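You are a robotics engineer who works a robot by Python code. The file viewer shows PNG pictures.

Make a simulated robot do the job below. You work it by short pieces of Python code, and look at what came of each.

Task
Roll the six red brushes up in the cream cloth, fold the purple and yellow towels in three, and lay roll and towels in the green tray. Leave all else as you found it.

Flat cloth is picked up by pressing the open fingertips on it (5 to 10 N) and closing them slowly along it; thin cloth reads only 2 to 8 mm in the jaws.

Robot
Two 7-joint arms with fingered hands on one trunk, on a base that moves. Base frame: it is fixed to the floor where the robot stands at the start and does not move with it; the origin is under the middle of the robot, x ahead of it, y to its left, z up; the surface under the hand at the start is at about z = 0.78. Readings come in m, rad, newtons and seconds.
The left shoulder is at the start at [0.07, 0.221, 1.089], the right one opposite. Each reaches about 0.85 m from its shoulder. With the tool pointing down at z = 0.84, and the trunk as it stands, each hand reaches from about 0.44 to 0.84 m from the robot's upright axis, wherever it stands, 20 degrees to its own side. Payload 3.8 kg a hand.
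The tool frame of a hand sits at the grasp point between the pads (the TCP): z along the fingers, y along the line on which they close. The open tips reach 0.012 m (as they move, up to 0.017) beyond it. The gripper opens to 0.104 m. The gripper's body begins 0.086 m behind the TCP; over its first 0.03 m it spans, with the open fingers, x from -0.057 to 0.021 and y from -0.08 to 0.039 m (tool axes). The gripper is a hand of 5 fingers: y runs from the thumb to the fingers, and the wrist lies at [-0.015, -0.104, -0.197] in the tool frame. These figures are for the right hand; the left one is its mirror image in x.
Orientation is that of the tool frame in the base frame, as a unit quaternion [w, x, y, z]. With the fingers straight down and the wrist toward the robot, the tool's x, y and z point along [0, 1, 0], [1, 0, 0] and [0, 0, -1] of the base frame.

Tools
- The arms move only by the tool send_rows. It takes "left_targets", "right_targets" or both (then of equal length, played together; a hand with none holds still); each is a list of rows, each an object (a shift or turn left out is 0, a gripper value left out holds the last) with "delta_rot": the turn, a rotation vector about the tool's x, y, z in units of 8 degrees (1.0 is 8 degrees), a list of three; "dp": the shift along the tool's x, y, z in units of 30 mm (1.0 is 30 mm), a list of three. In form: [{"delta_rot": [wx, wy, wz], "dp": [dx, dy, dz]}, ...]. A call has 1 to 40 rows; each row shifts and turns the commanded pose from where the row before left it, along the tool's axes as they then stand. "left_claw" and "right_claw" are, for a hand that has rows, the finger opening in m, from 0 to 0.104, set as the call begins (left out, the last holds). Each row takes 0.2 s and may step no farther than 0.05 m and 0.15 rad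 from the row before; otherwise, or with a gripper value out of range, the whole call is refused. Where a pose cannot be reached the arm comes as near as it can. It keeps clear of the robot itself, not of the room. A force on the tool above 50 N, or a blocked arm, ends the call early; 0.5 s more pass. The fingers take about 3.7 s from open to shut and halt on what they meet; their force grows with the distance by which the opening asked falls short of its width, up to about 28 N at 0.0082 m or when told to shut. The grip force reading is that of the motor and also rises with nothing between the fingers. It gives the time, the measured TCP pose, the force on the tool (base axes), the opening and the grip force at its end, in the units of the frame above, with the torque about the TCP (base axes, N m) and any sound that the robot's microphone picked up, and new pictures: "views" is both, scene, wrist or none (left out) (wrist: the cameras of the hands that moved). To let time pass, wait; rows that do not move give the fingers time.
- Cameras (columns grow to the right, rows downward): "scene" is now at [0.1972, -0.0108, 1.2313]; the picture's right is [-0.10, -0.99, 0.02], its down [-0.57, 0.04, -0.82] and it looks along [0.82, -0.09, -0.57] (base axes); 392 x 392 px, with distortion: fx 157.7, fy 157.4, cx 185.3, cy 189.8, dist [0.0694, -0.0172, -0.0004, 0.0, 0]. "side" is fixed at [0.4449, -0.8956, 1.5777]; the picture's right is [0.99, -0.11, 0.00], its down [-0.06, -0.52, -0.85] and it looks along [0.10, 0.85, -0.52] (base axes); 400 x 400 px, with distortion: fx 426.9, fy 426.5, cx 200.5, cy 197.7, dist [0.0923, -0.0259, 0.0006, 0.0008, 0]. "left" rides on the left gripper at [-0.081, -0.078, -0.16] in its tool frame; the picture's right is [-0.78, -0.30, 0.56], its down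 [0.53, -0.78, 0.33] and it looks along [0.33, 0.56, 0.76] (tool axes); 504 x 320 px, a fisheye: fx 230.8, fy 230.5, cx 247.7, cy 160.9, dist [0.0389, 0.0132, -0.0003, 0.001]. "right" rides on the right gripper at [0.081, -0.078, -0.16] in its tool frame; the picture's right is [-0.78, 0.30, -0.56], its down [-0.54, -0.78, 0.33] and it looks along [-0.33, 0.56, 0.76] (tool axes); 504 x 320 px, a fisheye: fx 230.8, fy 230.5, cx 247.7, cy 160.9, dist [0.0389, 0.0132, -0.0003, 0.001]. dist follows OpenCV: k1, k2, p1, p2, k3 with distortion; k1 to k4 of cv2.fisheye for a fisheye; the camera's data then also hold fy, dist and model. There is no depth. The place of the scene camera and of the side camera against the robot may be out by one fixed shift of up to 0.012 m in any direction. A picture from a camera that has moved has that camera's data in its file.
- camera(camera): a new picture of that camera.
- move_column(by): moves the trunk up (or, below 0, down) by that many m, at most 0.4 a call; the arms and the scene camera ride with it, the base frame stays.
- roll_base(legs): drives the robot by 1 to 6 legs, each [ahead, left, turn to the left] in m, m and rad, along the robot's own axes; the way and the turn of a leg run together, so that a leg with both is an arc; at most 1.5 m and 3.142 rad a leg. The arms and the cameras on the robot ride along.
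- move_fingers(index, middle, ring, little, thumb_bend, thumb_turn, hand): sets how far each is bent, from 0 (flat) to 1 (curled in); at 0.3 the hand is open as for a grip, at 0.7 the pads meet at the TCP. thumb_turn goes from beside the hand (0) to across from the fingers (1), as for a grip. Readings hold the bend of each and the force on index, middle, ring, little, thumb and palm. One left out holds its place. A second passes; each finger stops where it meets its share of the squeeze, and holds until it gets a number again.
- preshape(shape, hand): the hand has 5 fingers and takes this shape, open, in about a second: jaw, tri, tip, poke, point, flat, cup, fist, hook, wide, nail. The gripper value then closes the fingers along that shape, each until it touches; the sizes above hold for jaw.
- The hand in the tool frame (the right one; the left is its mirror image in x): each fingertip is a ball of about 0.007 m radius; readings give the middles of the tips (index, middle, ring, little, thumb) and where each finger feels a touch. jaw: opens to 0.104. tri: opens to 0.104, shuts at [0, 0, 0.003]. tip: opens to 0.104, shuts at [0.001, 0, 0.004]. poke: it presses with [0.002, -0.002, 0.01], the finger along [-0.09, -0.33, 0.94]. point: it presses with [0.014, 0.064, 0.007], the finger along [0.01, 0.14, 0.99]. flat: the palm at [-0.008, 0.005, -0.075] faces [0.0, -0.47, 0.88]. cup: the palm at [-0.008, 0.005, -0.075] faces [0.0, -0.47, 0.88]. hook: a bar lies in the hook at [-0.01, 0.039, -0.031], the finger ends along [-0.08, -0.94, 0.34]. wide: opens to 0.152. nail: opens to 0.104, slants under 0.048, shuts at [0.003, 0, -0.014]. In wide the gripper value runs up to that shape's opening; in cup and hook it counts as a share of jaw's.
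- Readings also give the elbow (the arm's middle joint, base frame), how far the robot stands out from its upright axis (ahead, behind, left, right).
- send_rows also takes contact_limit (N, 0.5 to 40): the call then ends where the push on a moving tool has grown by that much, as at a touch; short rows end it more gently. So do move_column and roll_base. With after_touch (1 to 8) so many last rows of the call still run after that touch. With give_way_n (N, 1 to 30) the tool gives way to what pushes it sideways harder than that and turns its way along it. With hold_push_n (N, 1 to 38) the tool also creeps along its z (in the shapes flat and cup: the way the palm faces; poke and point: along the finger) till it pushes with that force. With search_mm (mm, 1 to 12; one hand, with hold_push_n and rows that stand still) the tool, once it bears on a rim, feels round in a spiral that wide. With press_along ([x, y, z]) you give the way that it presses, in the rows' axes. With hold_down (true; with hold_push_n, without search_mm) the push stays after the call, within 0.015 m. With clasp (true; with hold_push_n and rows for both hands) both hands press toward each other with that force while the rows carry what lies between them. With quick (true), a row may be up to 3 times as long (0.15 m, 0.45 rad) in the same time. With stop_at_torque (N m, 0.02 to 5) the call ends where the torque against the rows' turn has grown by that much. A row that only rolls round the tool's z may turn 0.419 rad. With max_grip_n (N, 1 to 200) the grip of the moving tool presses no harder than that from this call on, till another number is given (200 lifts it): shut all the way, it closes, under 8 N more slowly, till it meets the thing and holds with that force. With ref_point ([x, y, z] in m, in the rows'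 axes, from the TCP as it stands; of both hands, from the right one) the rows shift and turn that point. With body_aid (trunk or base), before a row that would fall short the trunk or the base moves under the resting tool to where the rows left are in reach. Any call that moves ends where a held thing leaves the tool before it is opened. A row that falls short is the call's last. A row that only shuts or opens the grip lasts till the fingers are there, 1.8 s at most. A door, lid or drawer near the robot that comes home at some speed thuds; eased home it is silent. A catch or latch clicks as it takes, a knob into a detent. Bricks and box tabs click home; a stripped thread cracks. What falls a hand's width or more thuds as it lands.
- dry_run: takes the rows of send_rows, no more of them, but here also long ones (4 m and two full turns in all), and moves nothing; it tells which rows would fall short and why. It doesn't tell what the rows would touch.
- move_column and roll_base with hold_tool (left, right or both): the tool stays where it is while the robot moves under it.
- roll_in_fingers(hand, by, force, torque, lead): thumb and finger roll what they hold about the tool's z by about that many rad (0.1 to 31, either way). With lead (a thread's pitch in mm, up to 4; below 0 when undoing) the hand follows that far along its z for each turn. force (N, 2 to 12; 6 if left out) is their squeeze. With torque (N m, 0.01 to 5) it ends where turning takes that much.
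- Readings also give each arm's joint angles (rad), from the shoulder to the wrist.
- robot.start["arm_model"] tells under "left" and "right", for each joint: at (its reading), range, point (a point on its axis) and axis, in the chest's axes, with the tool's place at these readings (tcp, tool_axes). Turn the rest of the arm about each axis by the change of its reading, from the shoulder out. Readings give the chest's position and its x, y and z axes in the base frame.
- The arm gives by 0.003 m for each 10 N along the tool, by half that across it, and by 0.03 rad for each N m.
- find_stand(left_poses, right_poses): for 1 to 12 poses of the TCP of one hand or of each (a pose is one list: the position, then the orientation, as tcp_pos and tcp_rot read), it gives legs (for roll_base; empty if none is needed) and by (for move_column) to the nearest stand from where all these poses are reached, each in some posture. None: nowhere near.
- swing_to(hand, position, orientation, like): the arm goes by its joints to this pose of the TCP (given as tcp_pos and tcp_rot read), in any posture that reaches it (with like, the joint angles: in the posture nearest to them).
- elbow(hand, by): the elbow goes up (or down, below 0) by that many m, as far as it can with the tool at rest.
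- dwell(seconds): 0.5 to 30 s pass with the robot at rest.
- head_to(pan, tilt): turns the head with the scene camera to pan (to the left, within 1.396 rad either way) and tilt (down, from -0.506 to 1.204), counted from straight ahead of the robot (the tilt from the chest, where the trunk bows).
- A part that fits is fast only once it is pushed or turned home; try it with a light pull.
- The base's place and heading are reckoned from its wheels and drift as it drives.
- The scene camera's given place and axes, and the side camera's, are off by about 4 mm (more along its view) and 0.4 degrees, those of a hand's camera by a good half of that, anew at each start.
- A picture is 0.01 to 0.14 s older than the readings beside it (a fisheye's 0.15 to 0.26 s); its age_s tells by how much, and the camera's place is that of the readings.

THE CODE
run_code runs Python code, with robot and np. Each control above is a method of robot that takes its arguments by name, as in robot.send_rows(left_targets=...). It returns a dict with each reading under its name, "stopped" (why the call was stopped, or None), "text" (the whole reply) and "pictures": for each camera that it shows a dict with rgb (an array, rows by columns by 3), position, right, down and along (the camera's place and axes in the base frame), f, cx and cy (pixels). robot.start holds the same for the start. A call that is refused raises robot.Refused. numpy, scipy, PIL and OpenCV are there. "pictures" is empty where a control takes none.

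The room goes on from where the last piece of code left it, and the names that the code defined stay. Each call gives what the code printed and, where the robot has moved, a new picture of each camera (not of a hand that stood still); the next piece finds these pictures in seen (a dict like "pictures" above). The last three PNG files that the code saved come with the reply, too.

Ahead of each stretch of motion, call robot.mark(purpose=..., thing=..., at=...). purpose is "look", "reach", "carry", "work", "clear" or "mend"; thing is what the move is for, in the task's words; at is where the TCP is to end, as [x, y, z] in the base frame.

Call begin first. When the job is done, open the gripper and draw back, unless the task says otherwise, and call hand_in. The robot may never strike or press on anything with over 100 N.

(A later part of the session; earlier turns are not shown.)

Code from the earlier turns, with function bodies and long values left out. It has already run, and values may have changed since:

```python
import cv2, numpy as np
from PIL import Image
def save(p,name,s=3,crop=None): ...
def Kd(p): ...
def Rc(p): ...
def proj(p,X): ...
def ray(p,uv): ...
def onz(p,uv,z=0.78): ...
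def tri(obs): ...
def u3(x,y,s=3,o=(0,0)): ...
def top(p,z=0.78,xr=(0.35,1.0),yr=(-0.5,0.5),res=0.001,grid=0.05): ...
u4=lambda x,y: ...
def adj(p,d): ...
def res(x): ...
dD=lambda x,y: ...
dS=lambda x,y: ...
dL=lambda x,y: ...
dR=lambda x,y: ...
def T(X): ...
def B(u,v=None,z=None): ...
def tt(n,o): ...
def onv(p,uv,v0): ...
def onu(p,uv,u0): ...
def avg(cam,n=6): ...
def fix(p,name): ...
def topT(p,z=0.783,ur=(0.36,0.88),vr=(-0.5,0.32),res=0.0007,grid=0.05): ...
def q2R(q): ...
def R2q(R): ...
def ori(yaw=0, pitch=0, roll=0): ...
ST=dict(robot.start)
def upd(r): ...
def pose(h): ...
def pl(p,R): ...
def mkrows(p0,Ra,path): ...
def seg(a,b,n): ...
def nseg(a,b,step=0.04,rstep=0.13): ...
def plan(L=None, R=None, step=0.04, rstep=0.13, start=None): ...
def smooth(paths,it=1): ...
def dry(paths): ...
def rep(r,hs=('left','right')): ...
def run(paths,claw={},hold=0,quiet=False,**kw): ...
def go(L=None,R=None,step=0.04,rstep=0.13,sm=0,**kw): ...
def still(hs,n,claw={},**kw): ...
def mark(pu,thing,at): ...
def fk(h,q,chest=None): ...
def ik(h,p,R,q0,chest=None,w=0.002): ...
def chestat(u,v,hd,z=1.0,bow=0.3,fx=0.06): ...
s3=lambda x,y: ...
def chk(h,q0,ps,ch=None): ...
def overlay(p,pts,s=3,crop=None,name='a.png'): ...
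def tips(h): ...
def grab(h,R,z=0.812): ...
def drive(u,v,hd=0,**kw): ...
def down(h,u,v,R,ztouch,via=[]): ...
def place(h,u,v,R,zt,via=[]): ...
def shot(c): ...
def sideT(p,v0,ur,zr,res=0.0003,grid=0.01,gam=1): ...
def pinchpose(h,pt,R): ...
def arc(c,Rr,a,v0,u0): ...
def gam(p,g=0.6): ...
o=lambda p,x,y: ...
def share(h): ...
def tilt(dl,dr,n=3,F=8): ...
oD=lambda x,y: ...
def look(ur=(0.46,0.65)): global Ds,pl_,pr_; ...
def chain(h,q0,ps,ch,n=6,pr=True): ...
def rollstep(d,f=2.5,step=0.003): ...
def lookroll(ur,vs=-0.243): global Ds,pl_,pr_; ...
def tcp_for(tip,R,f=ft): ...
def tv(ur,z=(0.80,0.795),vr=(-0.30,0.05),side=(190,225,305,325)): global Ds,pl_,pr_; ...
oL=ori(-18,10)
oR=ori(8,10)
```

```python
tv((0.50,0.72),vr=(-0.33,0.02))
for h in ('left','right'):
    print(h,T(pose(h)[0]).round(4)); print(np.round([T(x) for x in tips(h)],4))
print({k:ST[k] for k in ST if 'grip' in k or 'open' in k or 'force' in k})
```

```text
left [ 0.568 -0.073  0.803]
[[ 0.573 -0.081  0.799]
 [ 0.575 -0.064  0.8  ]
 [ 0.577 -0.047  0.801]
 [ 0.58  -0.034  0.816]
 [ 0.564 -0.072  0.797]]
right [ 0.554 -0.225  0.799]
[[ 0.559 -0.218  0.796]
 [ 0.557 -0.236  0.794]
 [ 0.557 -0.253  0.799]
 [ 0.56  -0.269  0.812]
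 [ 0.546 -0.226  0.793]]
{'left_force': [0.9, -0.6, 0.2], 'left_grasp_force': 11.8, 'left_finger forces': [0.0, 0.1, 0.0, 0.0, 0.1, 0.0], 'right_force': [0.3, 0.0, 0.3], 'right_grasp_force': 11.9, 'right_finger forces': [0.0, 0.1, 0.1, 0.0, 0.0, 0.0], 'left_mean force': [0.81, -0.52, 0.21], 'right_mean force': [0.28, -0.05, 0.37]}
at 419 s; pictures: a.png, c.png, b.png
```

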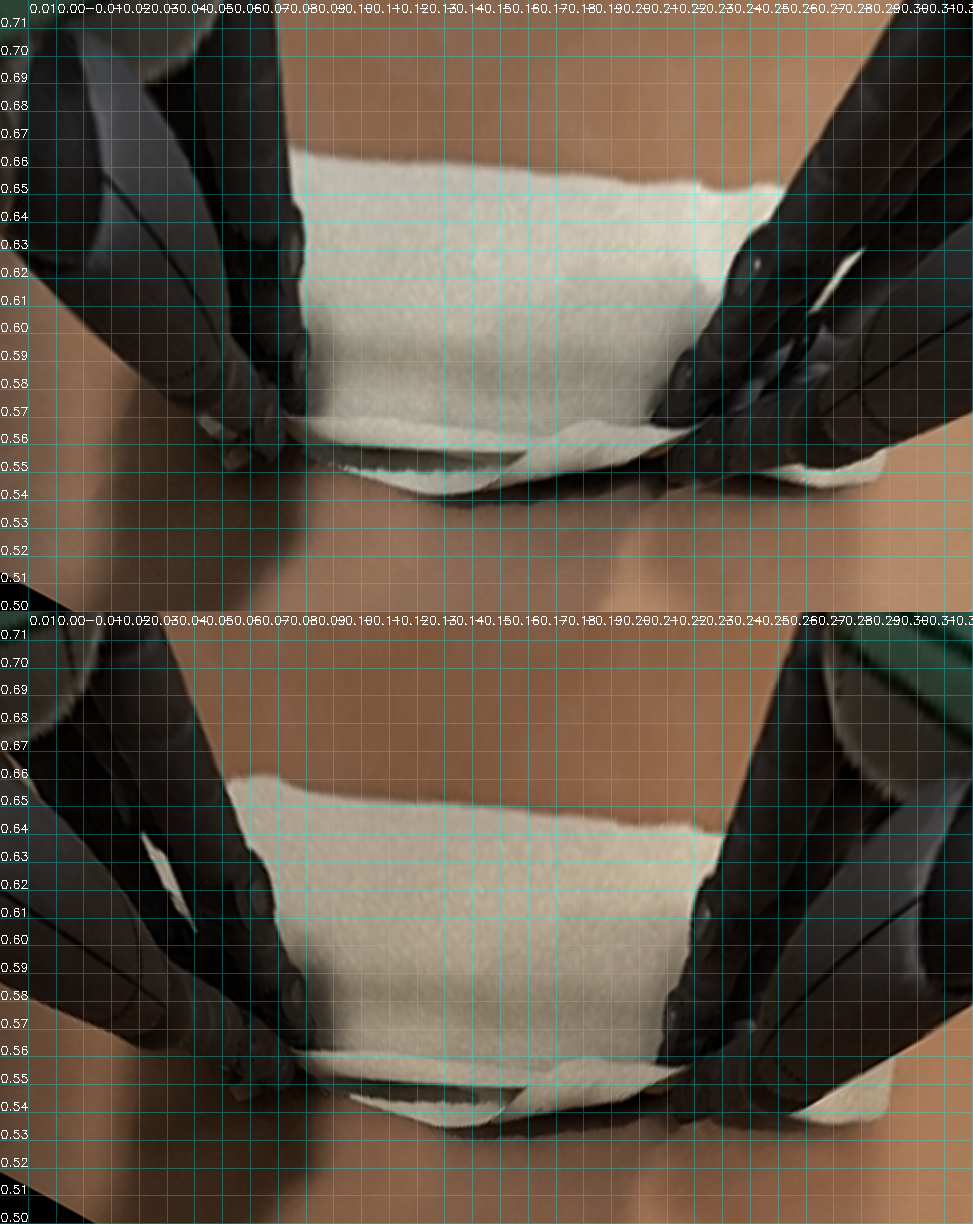

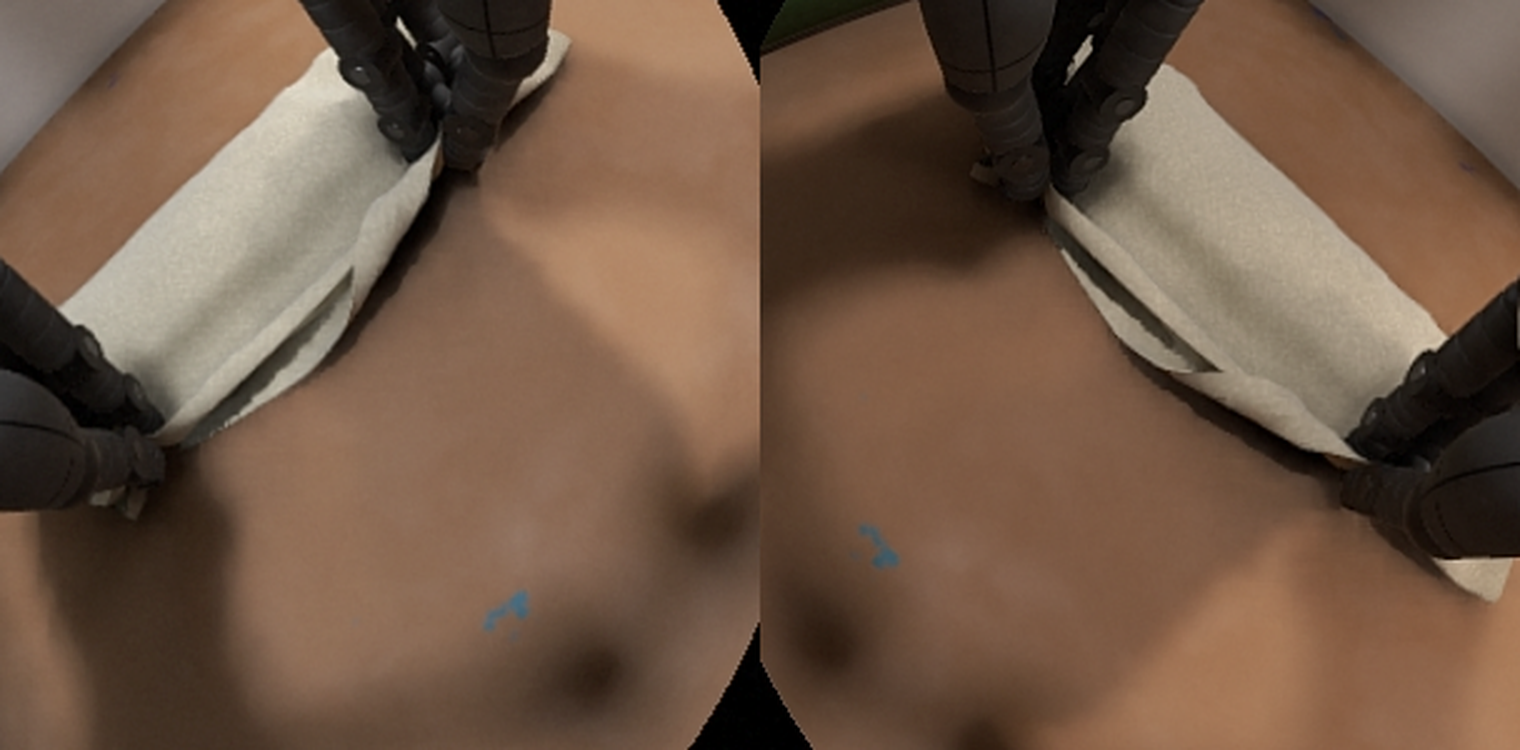

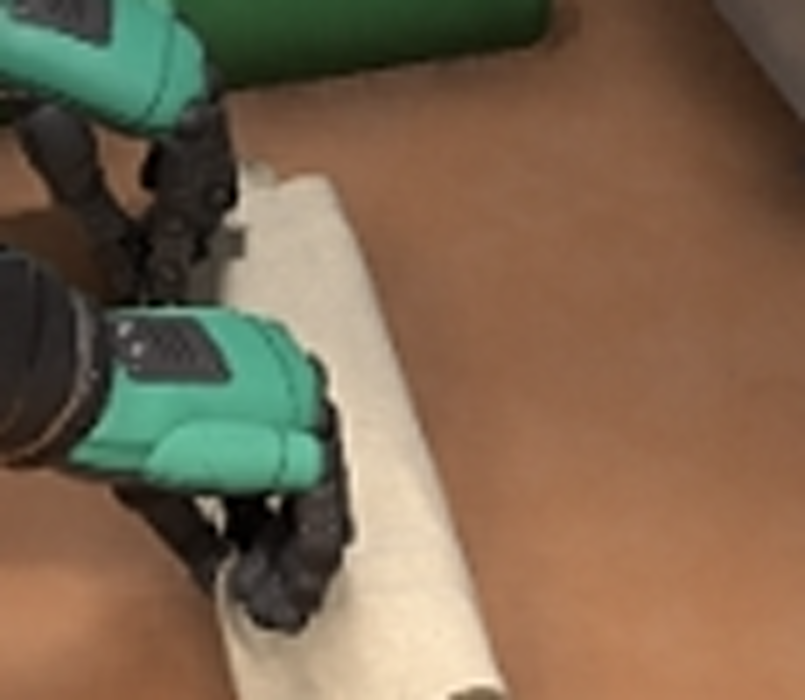

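```python
Ds=fix(avg('side',6),'side')
save(gam(Ds,1.0),'b.png',9,(200,290,300,370))
Image.fromarray(sideT(gam(Ds,1.1),-0.295,(0.51,0.69),(0.76,0.87),0.00016,0.01)).save('a.png')
sc=shot('scene');save(sc,'c.png',3)
```

```text
at 419 s; pictures: b.png, a.png, c.png
```

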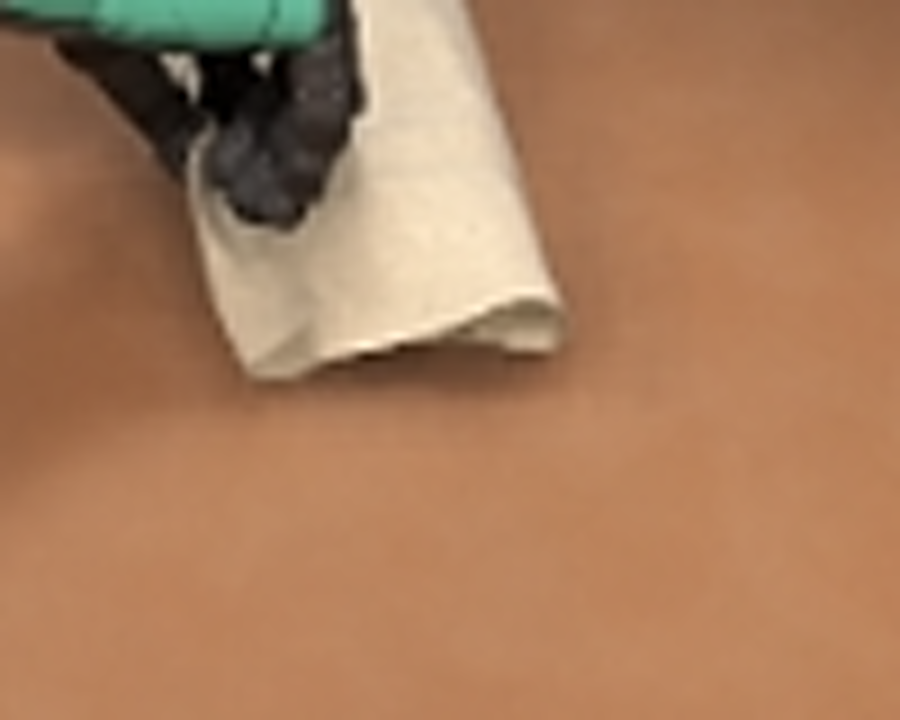

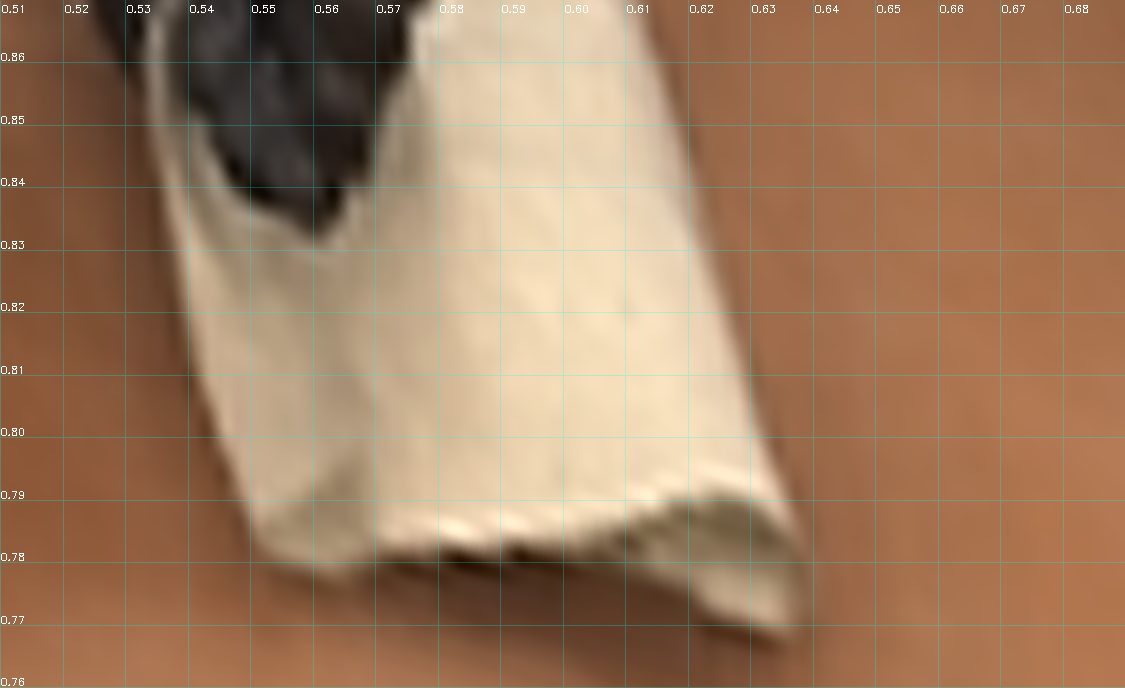

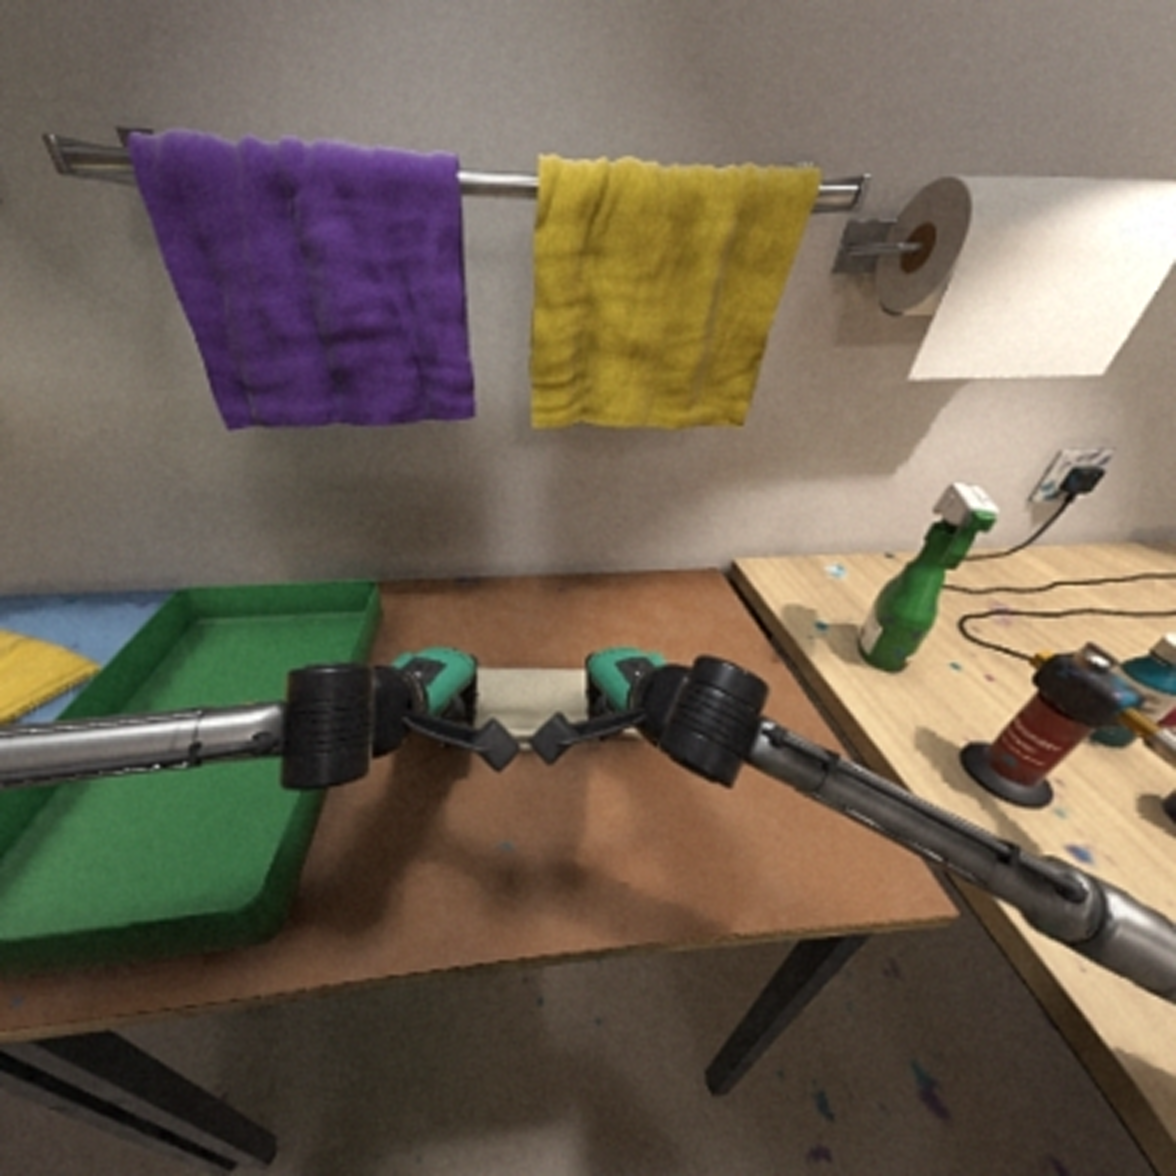

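```python
mark('reach','the roll of cream cloth',(0.623,-0.229,0.796))
p=T(pose('right')[0]);o10=pose('right')[1];oR=ori(8,0)
pa=plan(R=[(p,o10),(p+[0,0,0.0005],o10),(p+[-0.001,0,0.004],o10),(p+[-0.003,0,0.014],o10),(p+[-0.002,0,0.028],o10),((0.575,-0.227,0.842),ori(8,6),0.012),((0.61,-0.229,0.842),ori(8,2),0.012),((0.623,-0.229,0.832),oR,0.008)])
print(len(pa['right']))
r=run(pa,claw={'right':0.068})
if r['stopped']:
    print('stopped',r['stopped'])
print(np.round([T(x) for x in tips('right')],4))
tv((0.50,0.72),vr=(-0.33,0.02),side=(190,250,305,350))
```

```text
14
right T [ 0.624 -0.23   0.832] F [-0.2 -0.1 -0.5] gap 0.0679 gf 0.0 ff [0.0, 0.0, 0.0, 0.0, 0.0, 0.1]
t 423.5 stopped None ["right joints allow a turn about the tool's z of: [2.618, -2.443]"]
[[ 0.664 -0.218  0.829]
 [ 0.665 -0.234  0.828]
 [ 0.669 -0.252  0.832]
 [ 0.669 -0.265  0.845]
 [ 0.582 -0.236  0.829]]
at 423 s; pictures: scene, right, side, a.png, c.png, b.png
```

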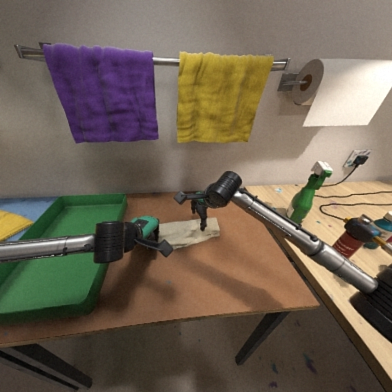

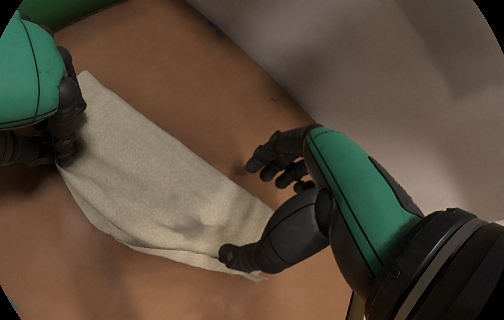

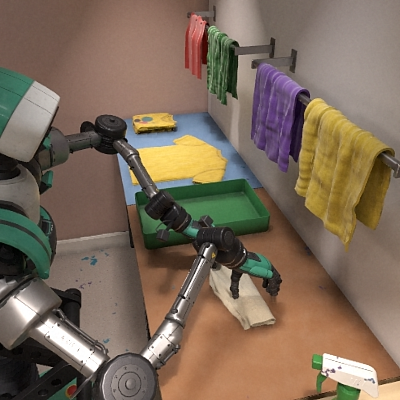

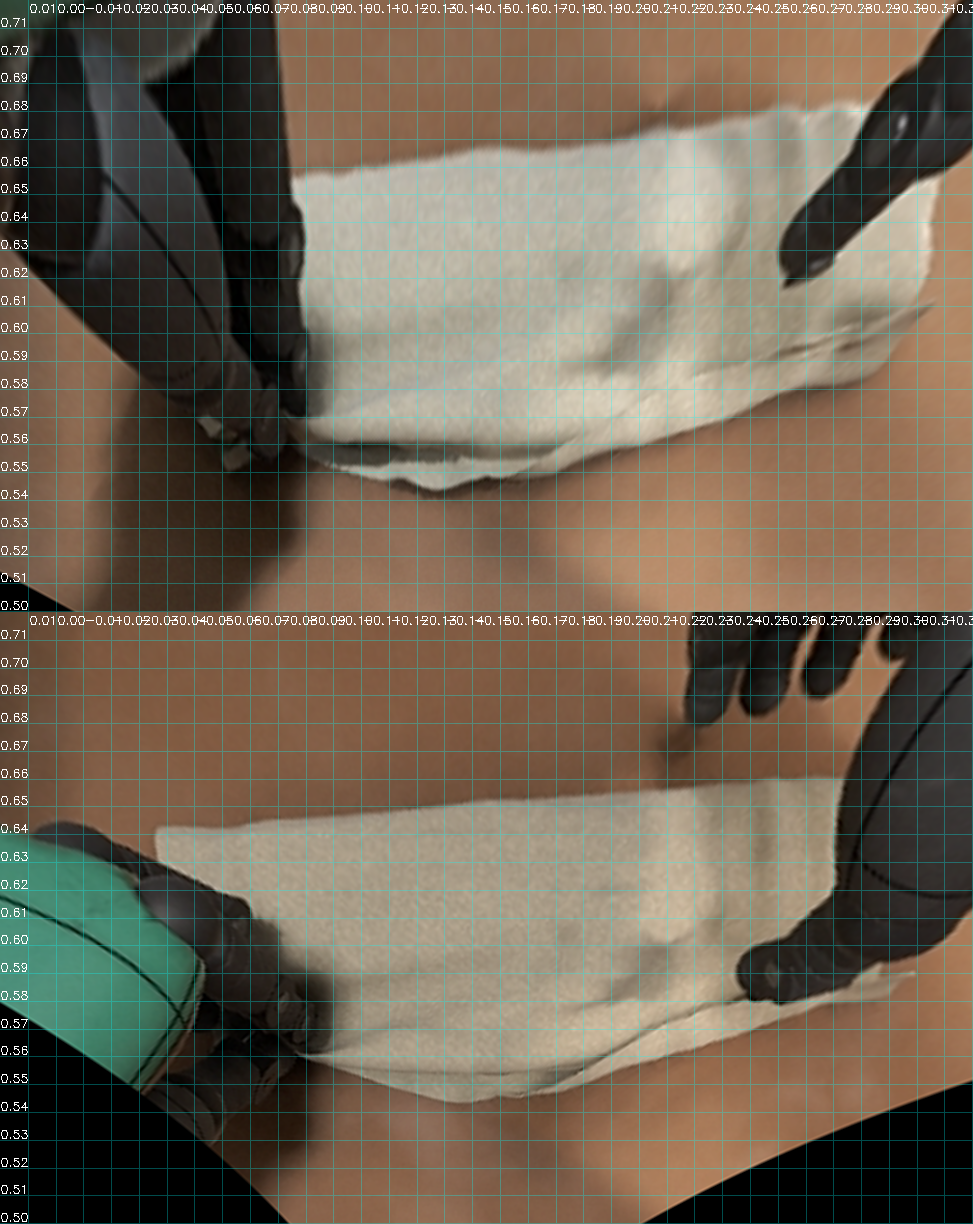

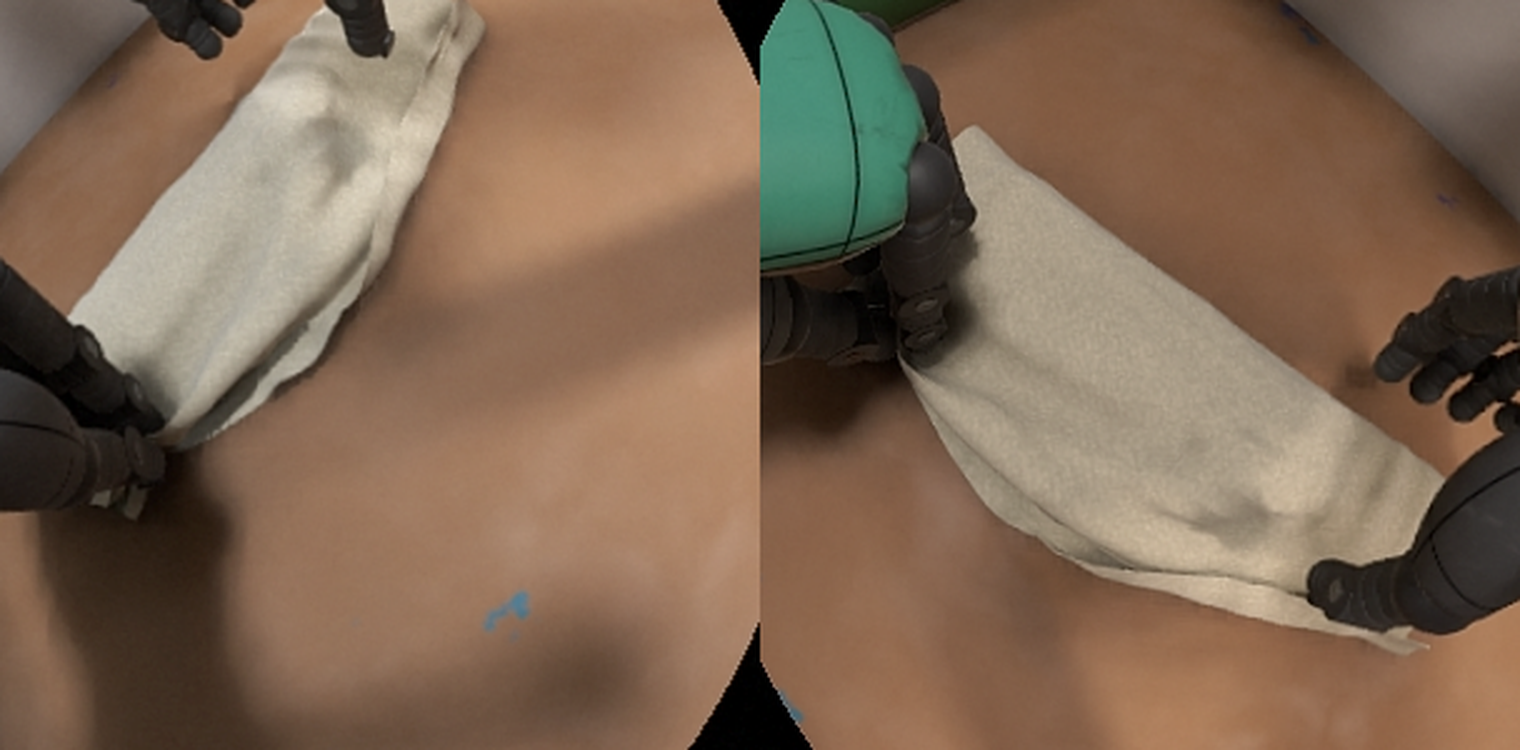

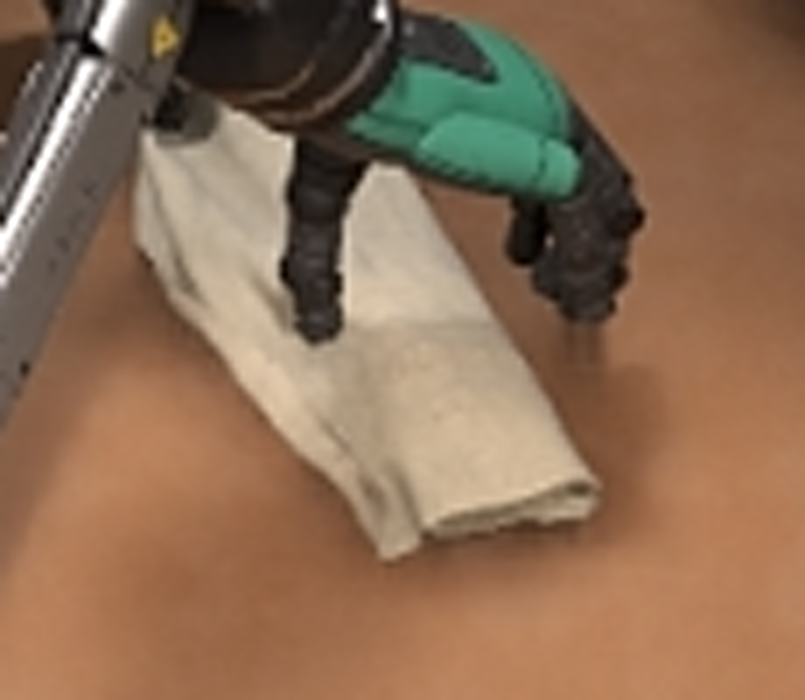

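```python
print(T(pose('right')[0]).round(4),T(pose('left')[0]).round(4))
pl_=fix(avg('left',3),'left');pr_=fix(avg('right',3),'right');Ds=fix(avg('side',5),'side')
print('cams',T(pl_['position']).round(3),T(pr_['position']).round(3),T(Ds['position']).round(3))
Image.fromarray(np.vstack([topT(gam(pr_,1.3),0.785,(0.53,0.70),(-0.33,-0.03),0.0003,0.01),topT(gam(Ds,1.3),0.785,(0.53,0.70),(-0.33,-0.03),0.0003,0.01)])).save('a.png')
save(gam(pr_,1.2),'c.png',5,(40,50,330,300))
save(gam(pl_,1.2),'b.png',5,(200,0,440,230))
```

```text
[ 0.624 -0.23   0.832] [ 0.568 -0.073  0.803]
cams [ 0.443 -0.117  0.946] [ 0.535 -0.16   0.99 ] [ 0.327 -0.945  1.578]
at 423 s; pictures: a.png, c.png, b.png
```

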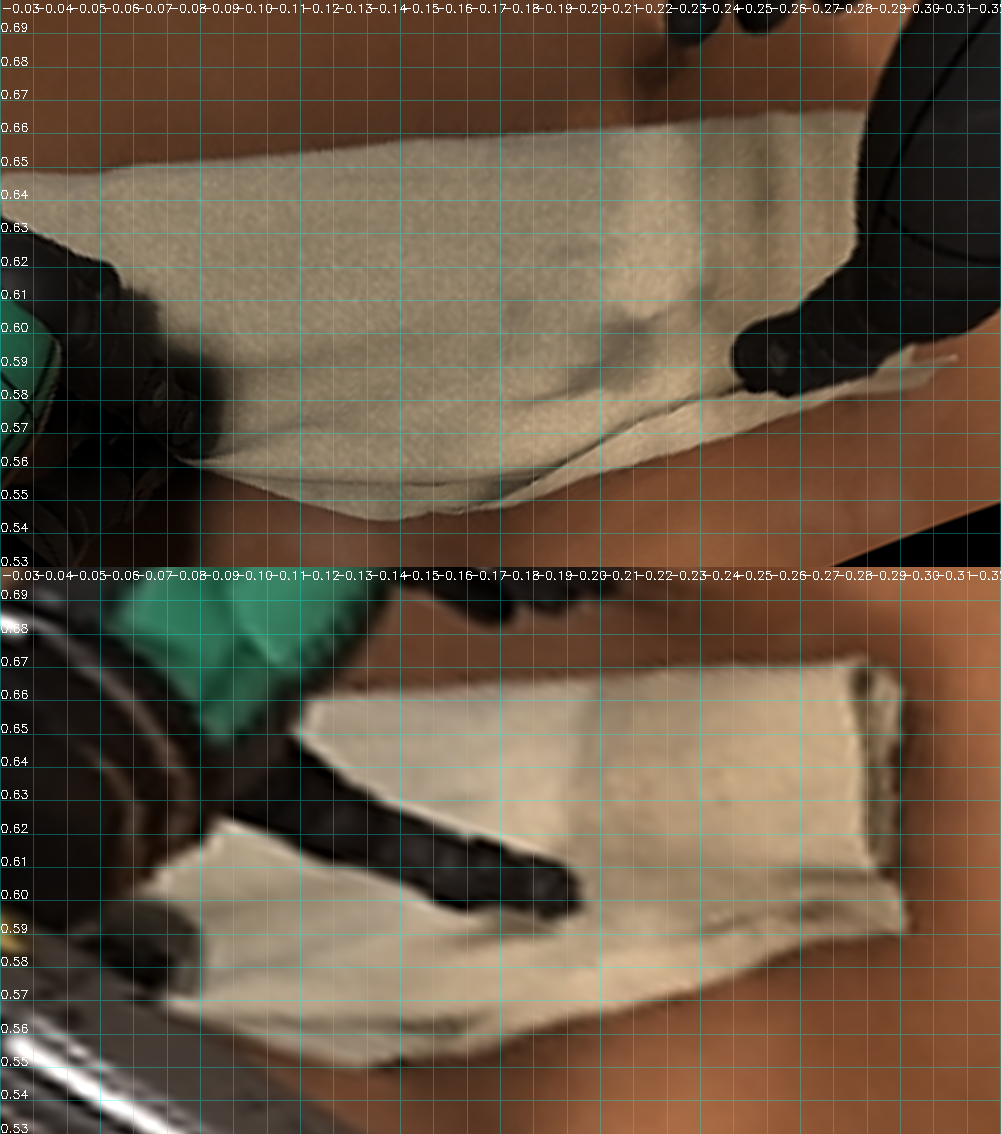

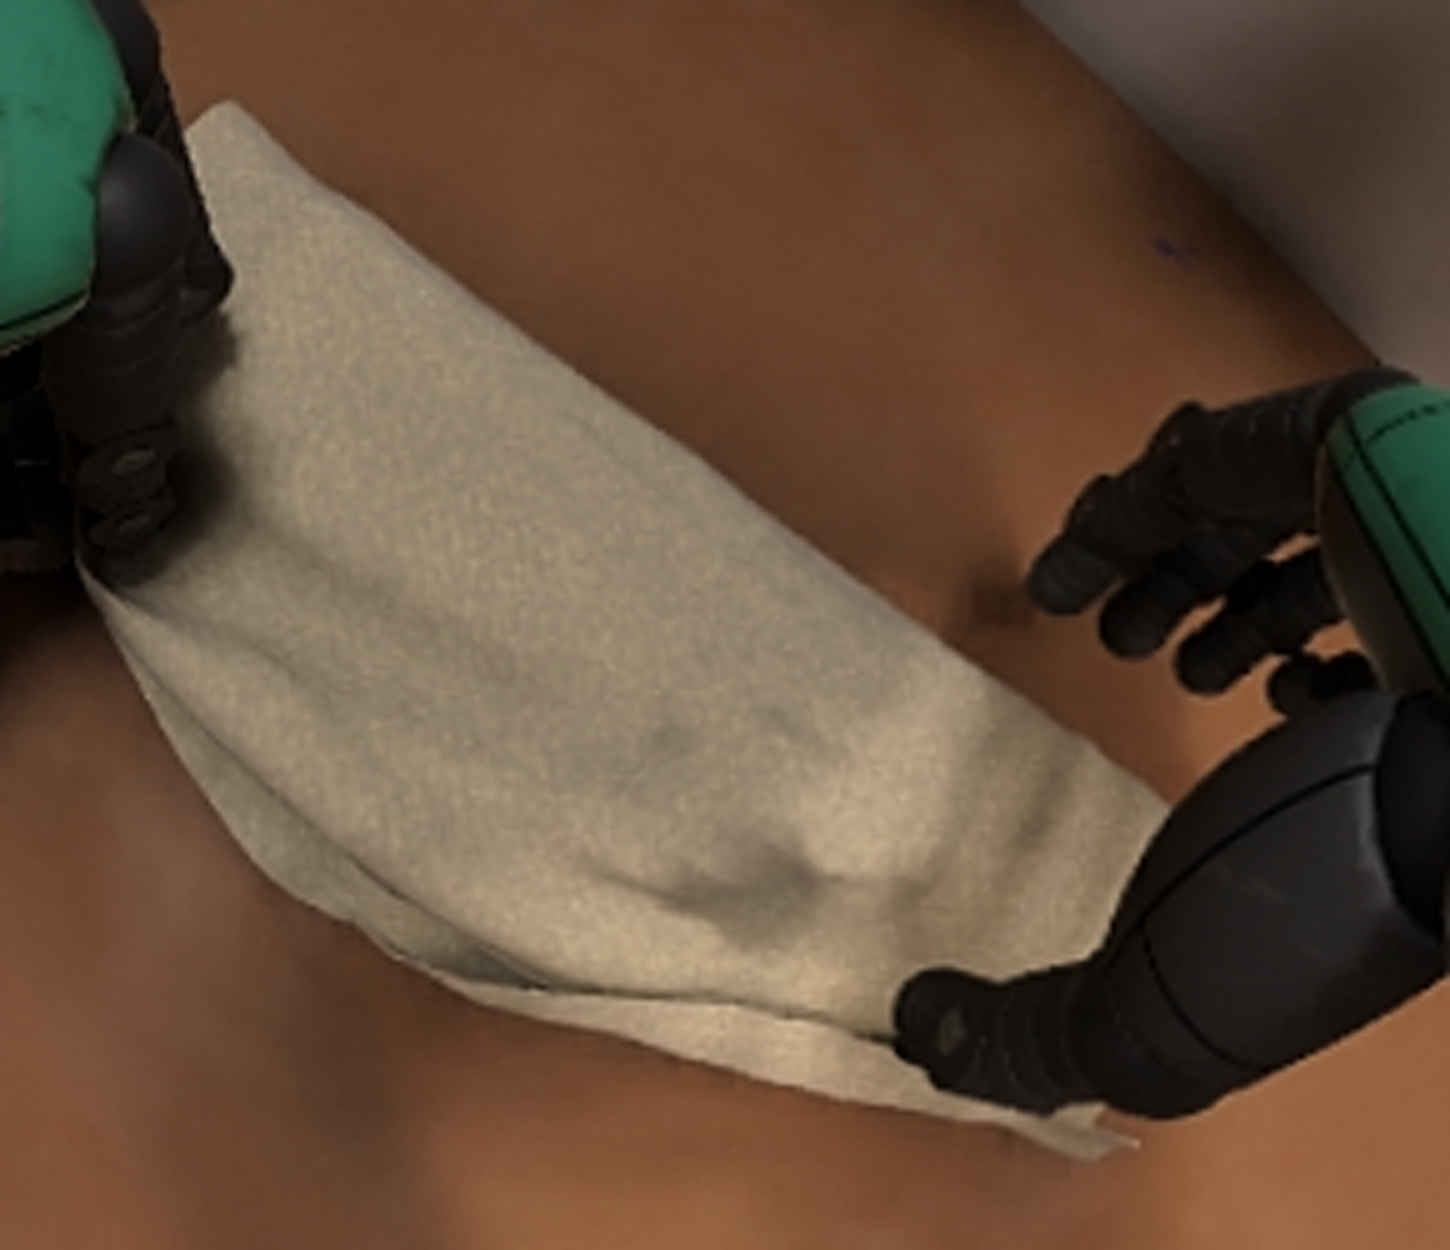

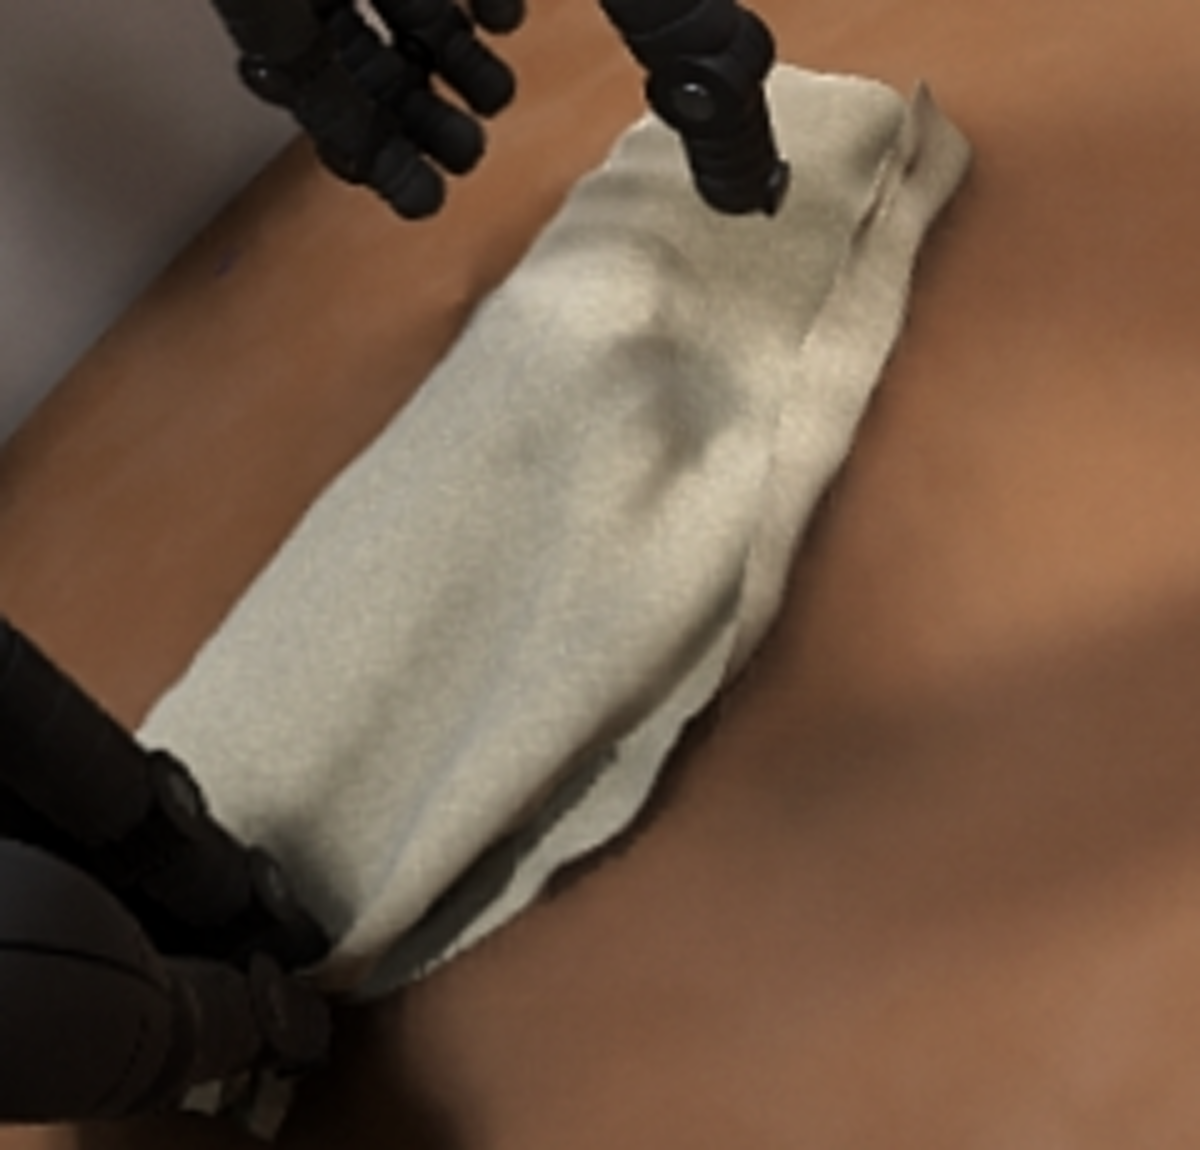

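```python
mark('reach','the roll of cream cloth',(0.617,-0.231,0.792))
r=go(R=[((0.633,-0.229,0.818),oR,0.012),((0.633,-0.229,0.800),oR,0.009)],quiet=True)
r=go(R=[((0.633,-0.229,0.790),oR,0.003)],contact_limit=3)
print(np.round([T(x) for x in tips('right')],4))
p=T(pose('right')[0])
d=np.array([np.cos(np.radians(8)),np.sin(np.radians(8)),0])
r=go(R=[(p-d*0.016,oR,0.0023)],claw={'right':0.026},hold=3,hold_push_n=3,max_grip_n=8)
print(np.round([T(x) for x in tips('right')],4))
tv((0.50,0.72),vr=(-0.33,0.02),side=(190,250,305,350))
```

```text
right T [ 0.634 -0.229  0.793] F [-0.1 -0.3  2.2] gap 0.0674 gf 0.1 ff [0.0, 2.3, 0.1, 0.1, 0.0, 0.0]
t 426.3 stopped stopped in row 4 (right hand): the force on the tool changed by as much as was asked; the commanded pose now lies on the row's line, as far along as the tool got ["right joints allow a turn about the tool's z of: [1.222, -2.269]", "stopped in row 4 (right hand): the force on the tool changed by as much as was asked; the commanded pose now lies on the row's line, as far along as the tool got"]
[[ 0.674 -0.217  0.79 ]
 [ 0.675 -0.234  0.789]
 [ 0.679 -0.252  0.793]
 [ 0.679 -0.264  0.805]
 [ 0.592 -0.235  0.79 ]]
right T [ 0.617 -0.232  0.794] F [ 1.4 -0.5  2.9] gap 0.0393 gf 7.6 ff [1.7, 0.5, 0.1, 0.1, 0.4, 0.0]
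t 428.4 stopped None ["right joints allow a turn about the tool's z of: [1.047, -2.443]"]
[[ 0.643 -0.222  0.789]
 [ 0.643 -0.239  0.79 ]
 [ 0.641 -0.257  0.793]
 [ 0.643 -0.271  0.805]
 [ 0.585 -0.234  0.791]]
at 428 s; pictures: scene, right, side, a.png, c.png, b.png
```

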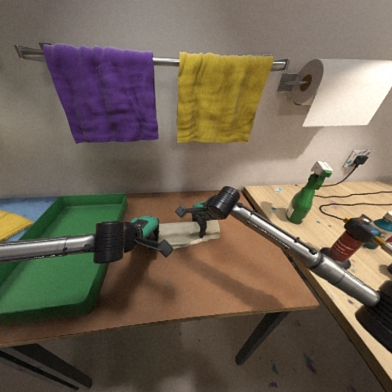

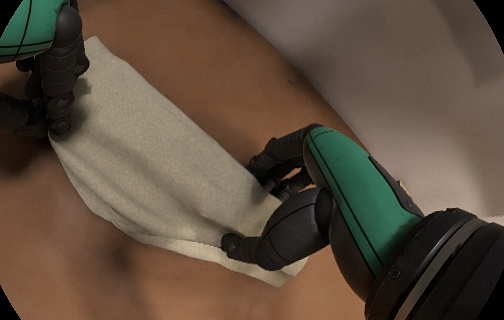

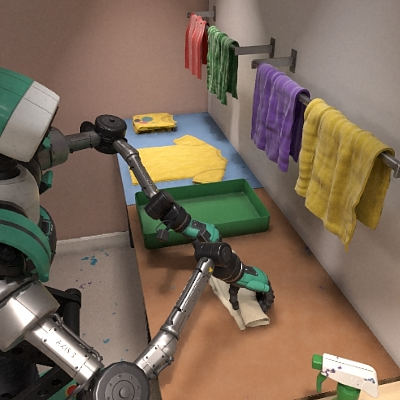

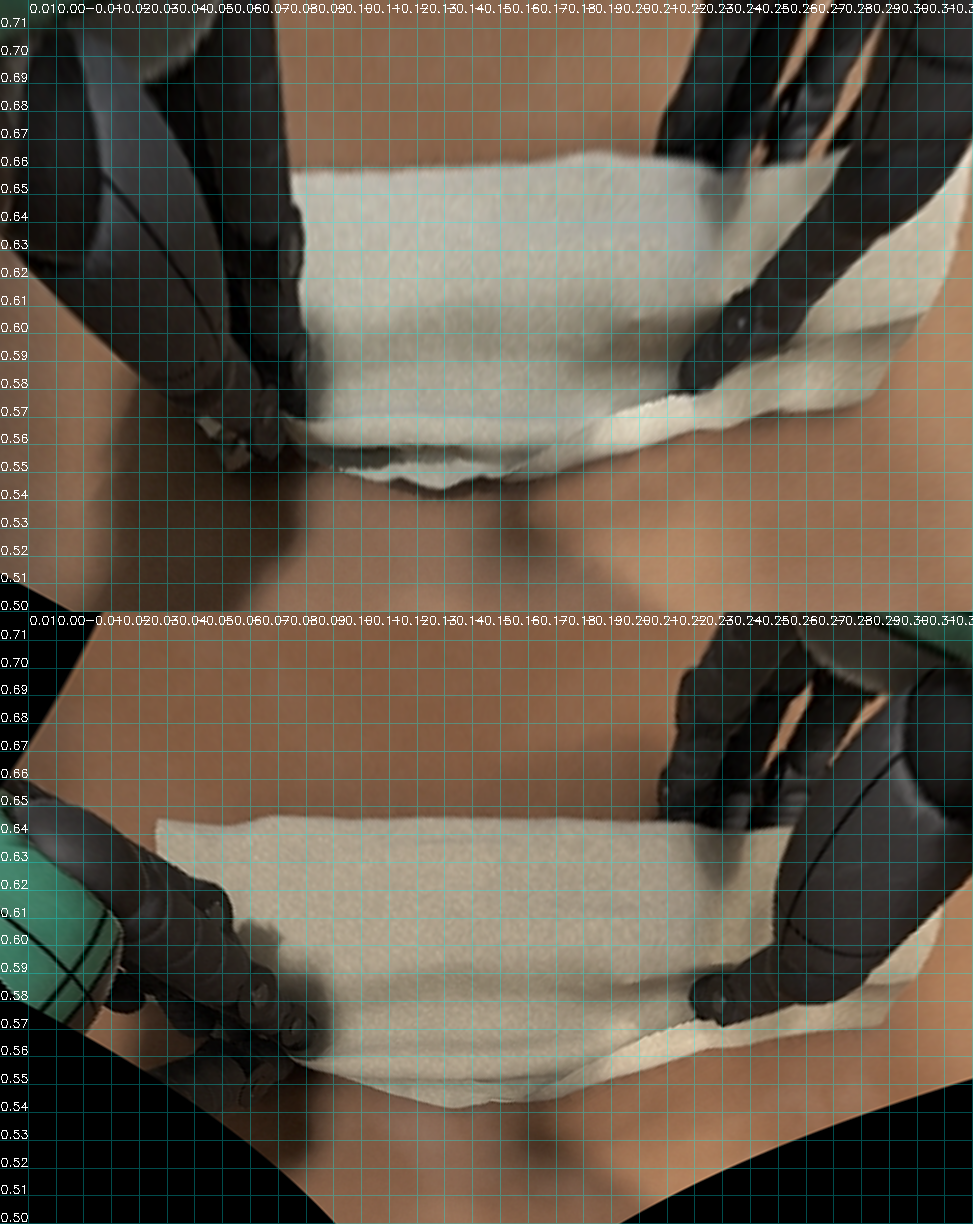

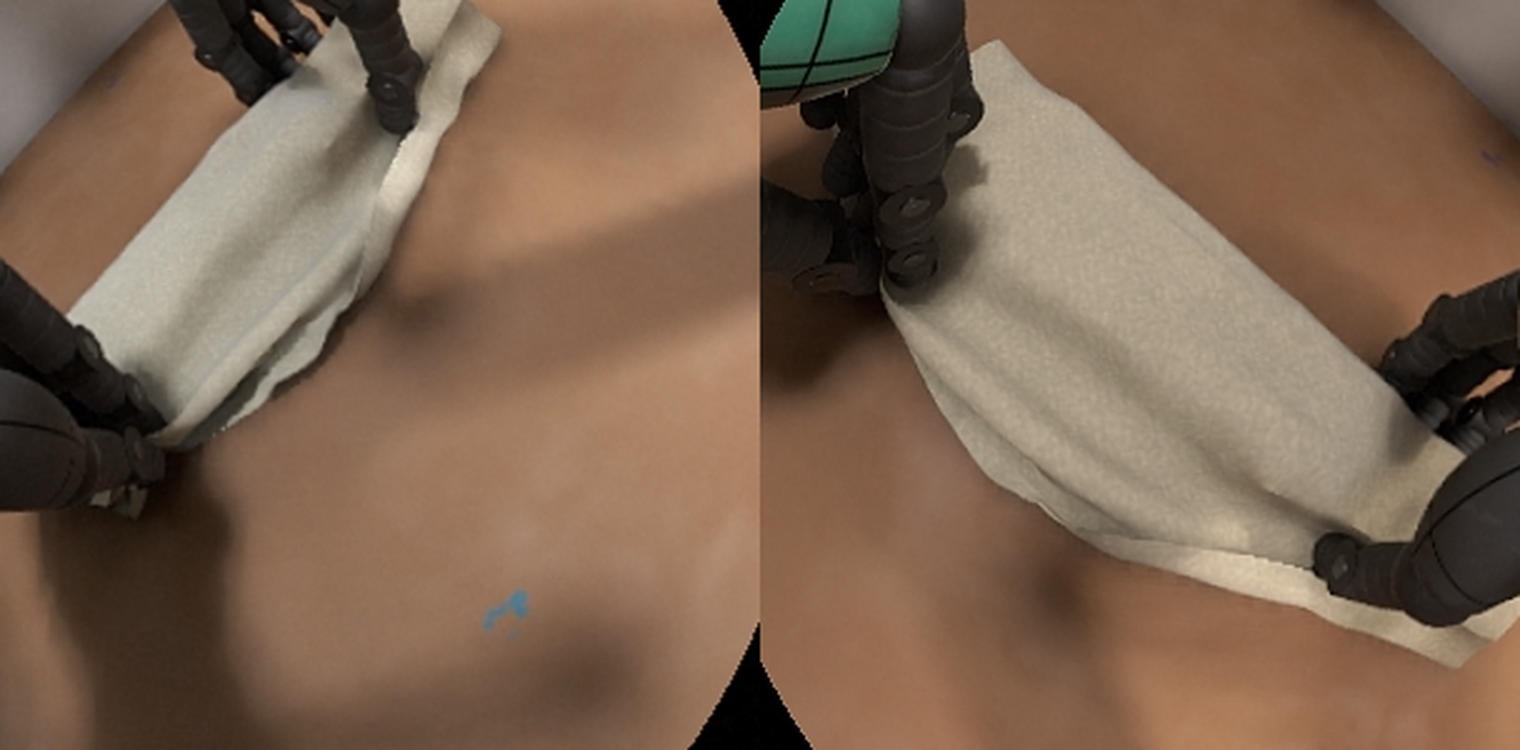

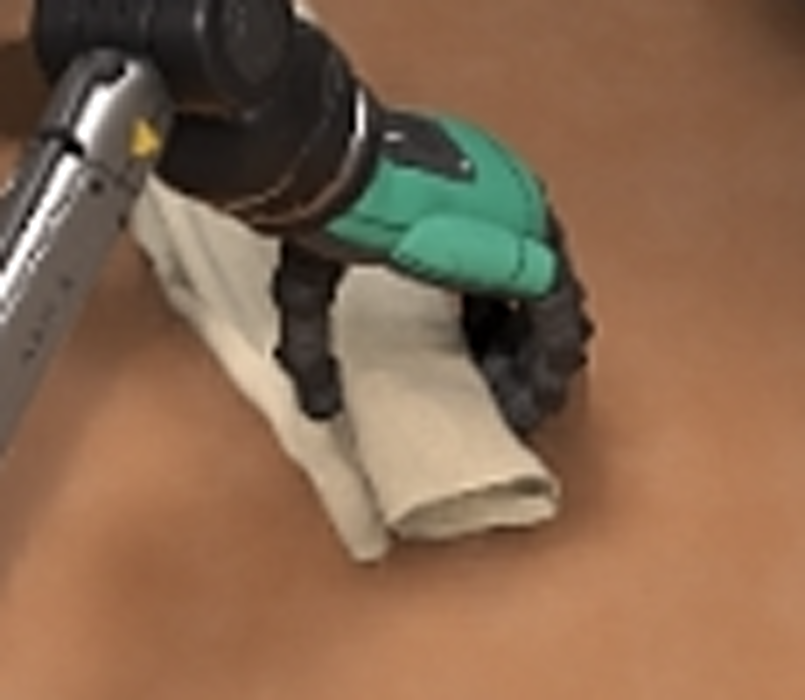

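```python
mark('reach','the roll of cream cloth',(0.615,-0.075,0.797))
p=T(pose('left')[0]);o10=pose('left')[1];oL=ori(-16,0)
pa=plan(L=[(p,o10),(p+[0,0,0.0005],o10),(p+[-0.001,0,0.004],o10),(p+[-0.003,0,0.014],o10),(p+[-0.002,0,0.028],o10),((0.585,-0.074,0.846),ori(-17,6),0.012),((0.618,-0.075,0.846),ori(-16,2),0.012),((0.629,-0.075,0.836),oL,0.008)])
r=run(pa,claw={'left':0.068})
print(np.round([T(x) for x in tips('left')],4))
tv((0.50,0.72),vr=(-0.33,0.02),side=(190,230,305,340))
```

```text
left T [ 0.629 -0.075  0.836] F [ 0.2 -0.1  0.2] gap 0.0685 gf 0.1 ff [0.0, 0.0, 0.0, 0.0, 0.0, 0.1]
t 432.3 stopped None ["left joints allow a turn about the tool's z of: [2.094, -2.269]"]
[[ 0.666 -0.092  0.832]
 [ 0.673 -0.076  0.832]
 [ 0.677 -0.06   0.836]
 [ 0.682 -0.046  0.849]
 [ 0.589 -0.064  0.834]]
at 432 s; pictures: scene, left, side, a.png, c.png, b.png
```

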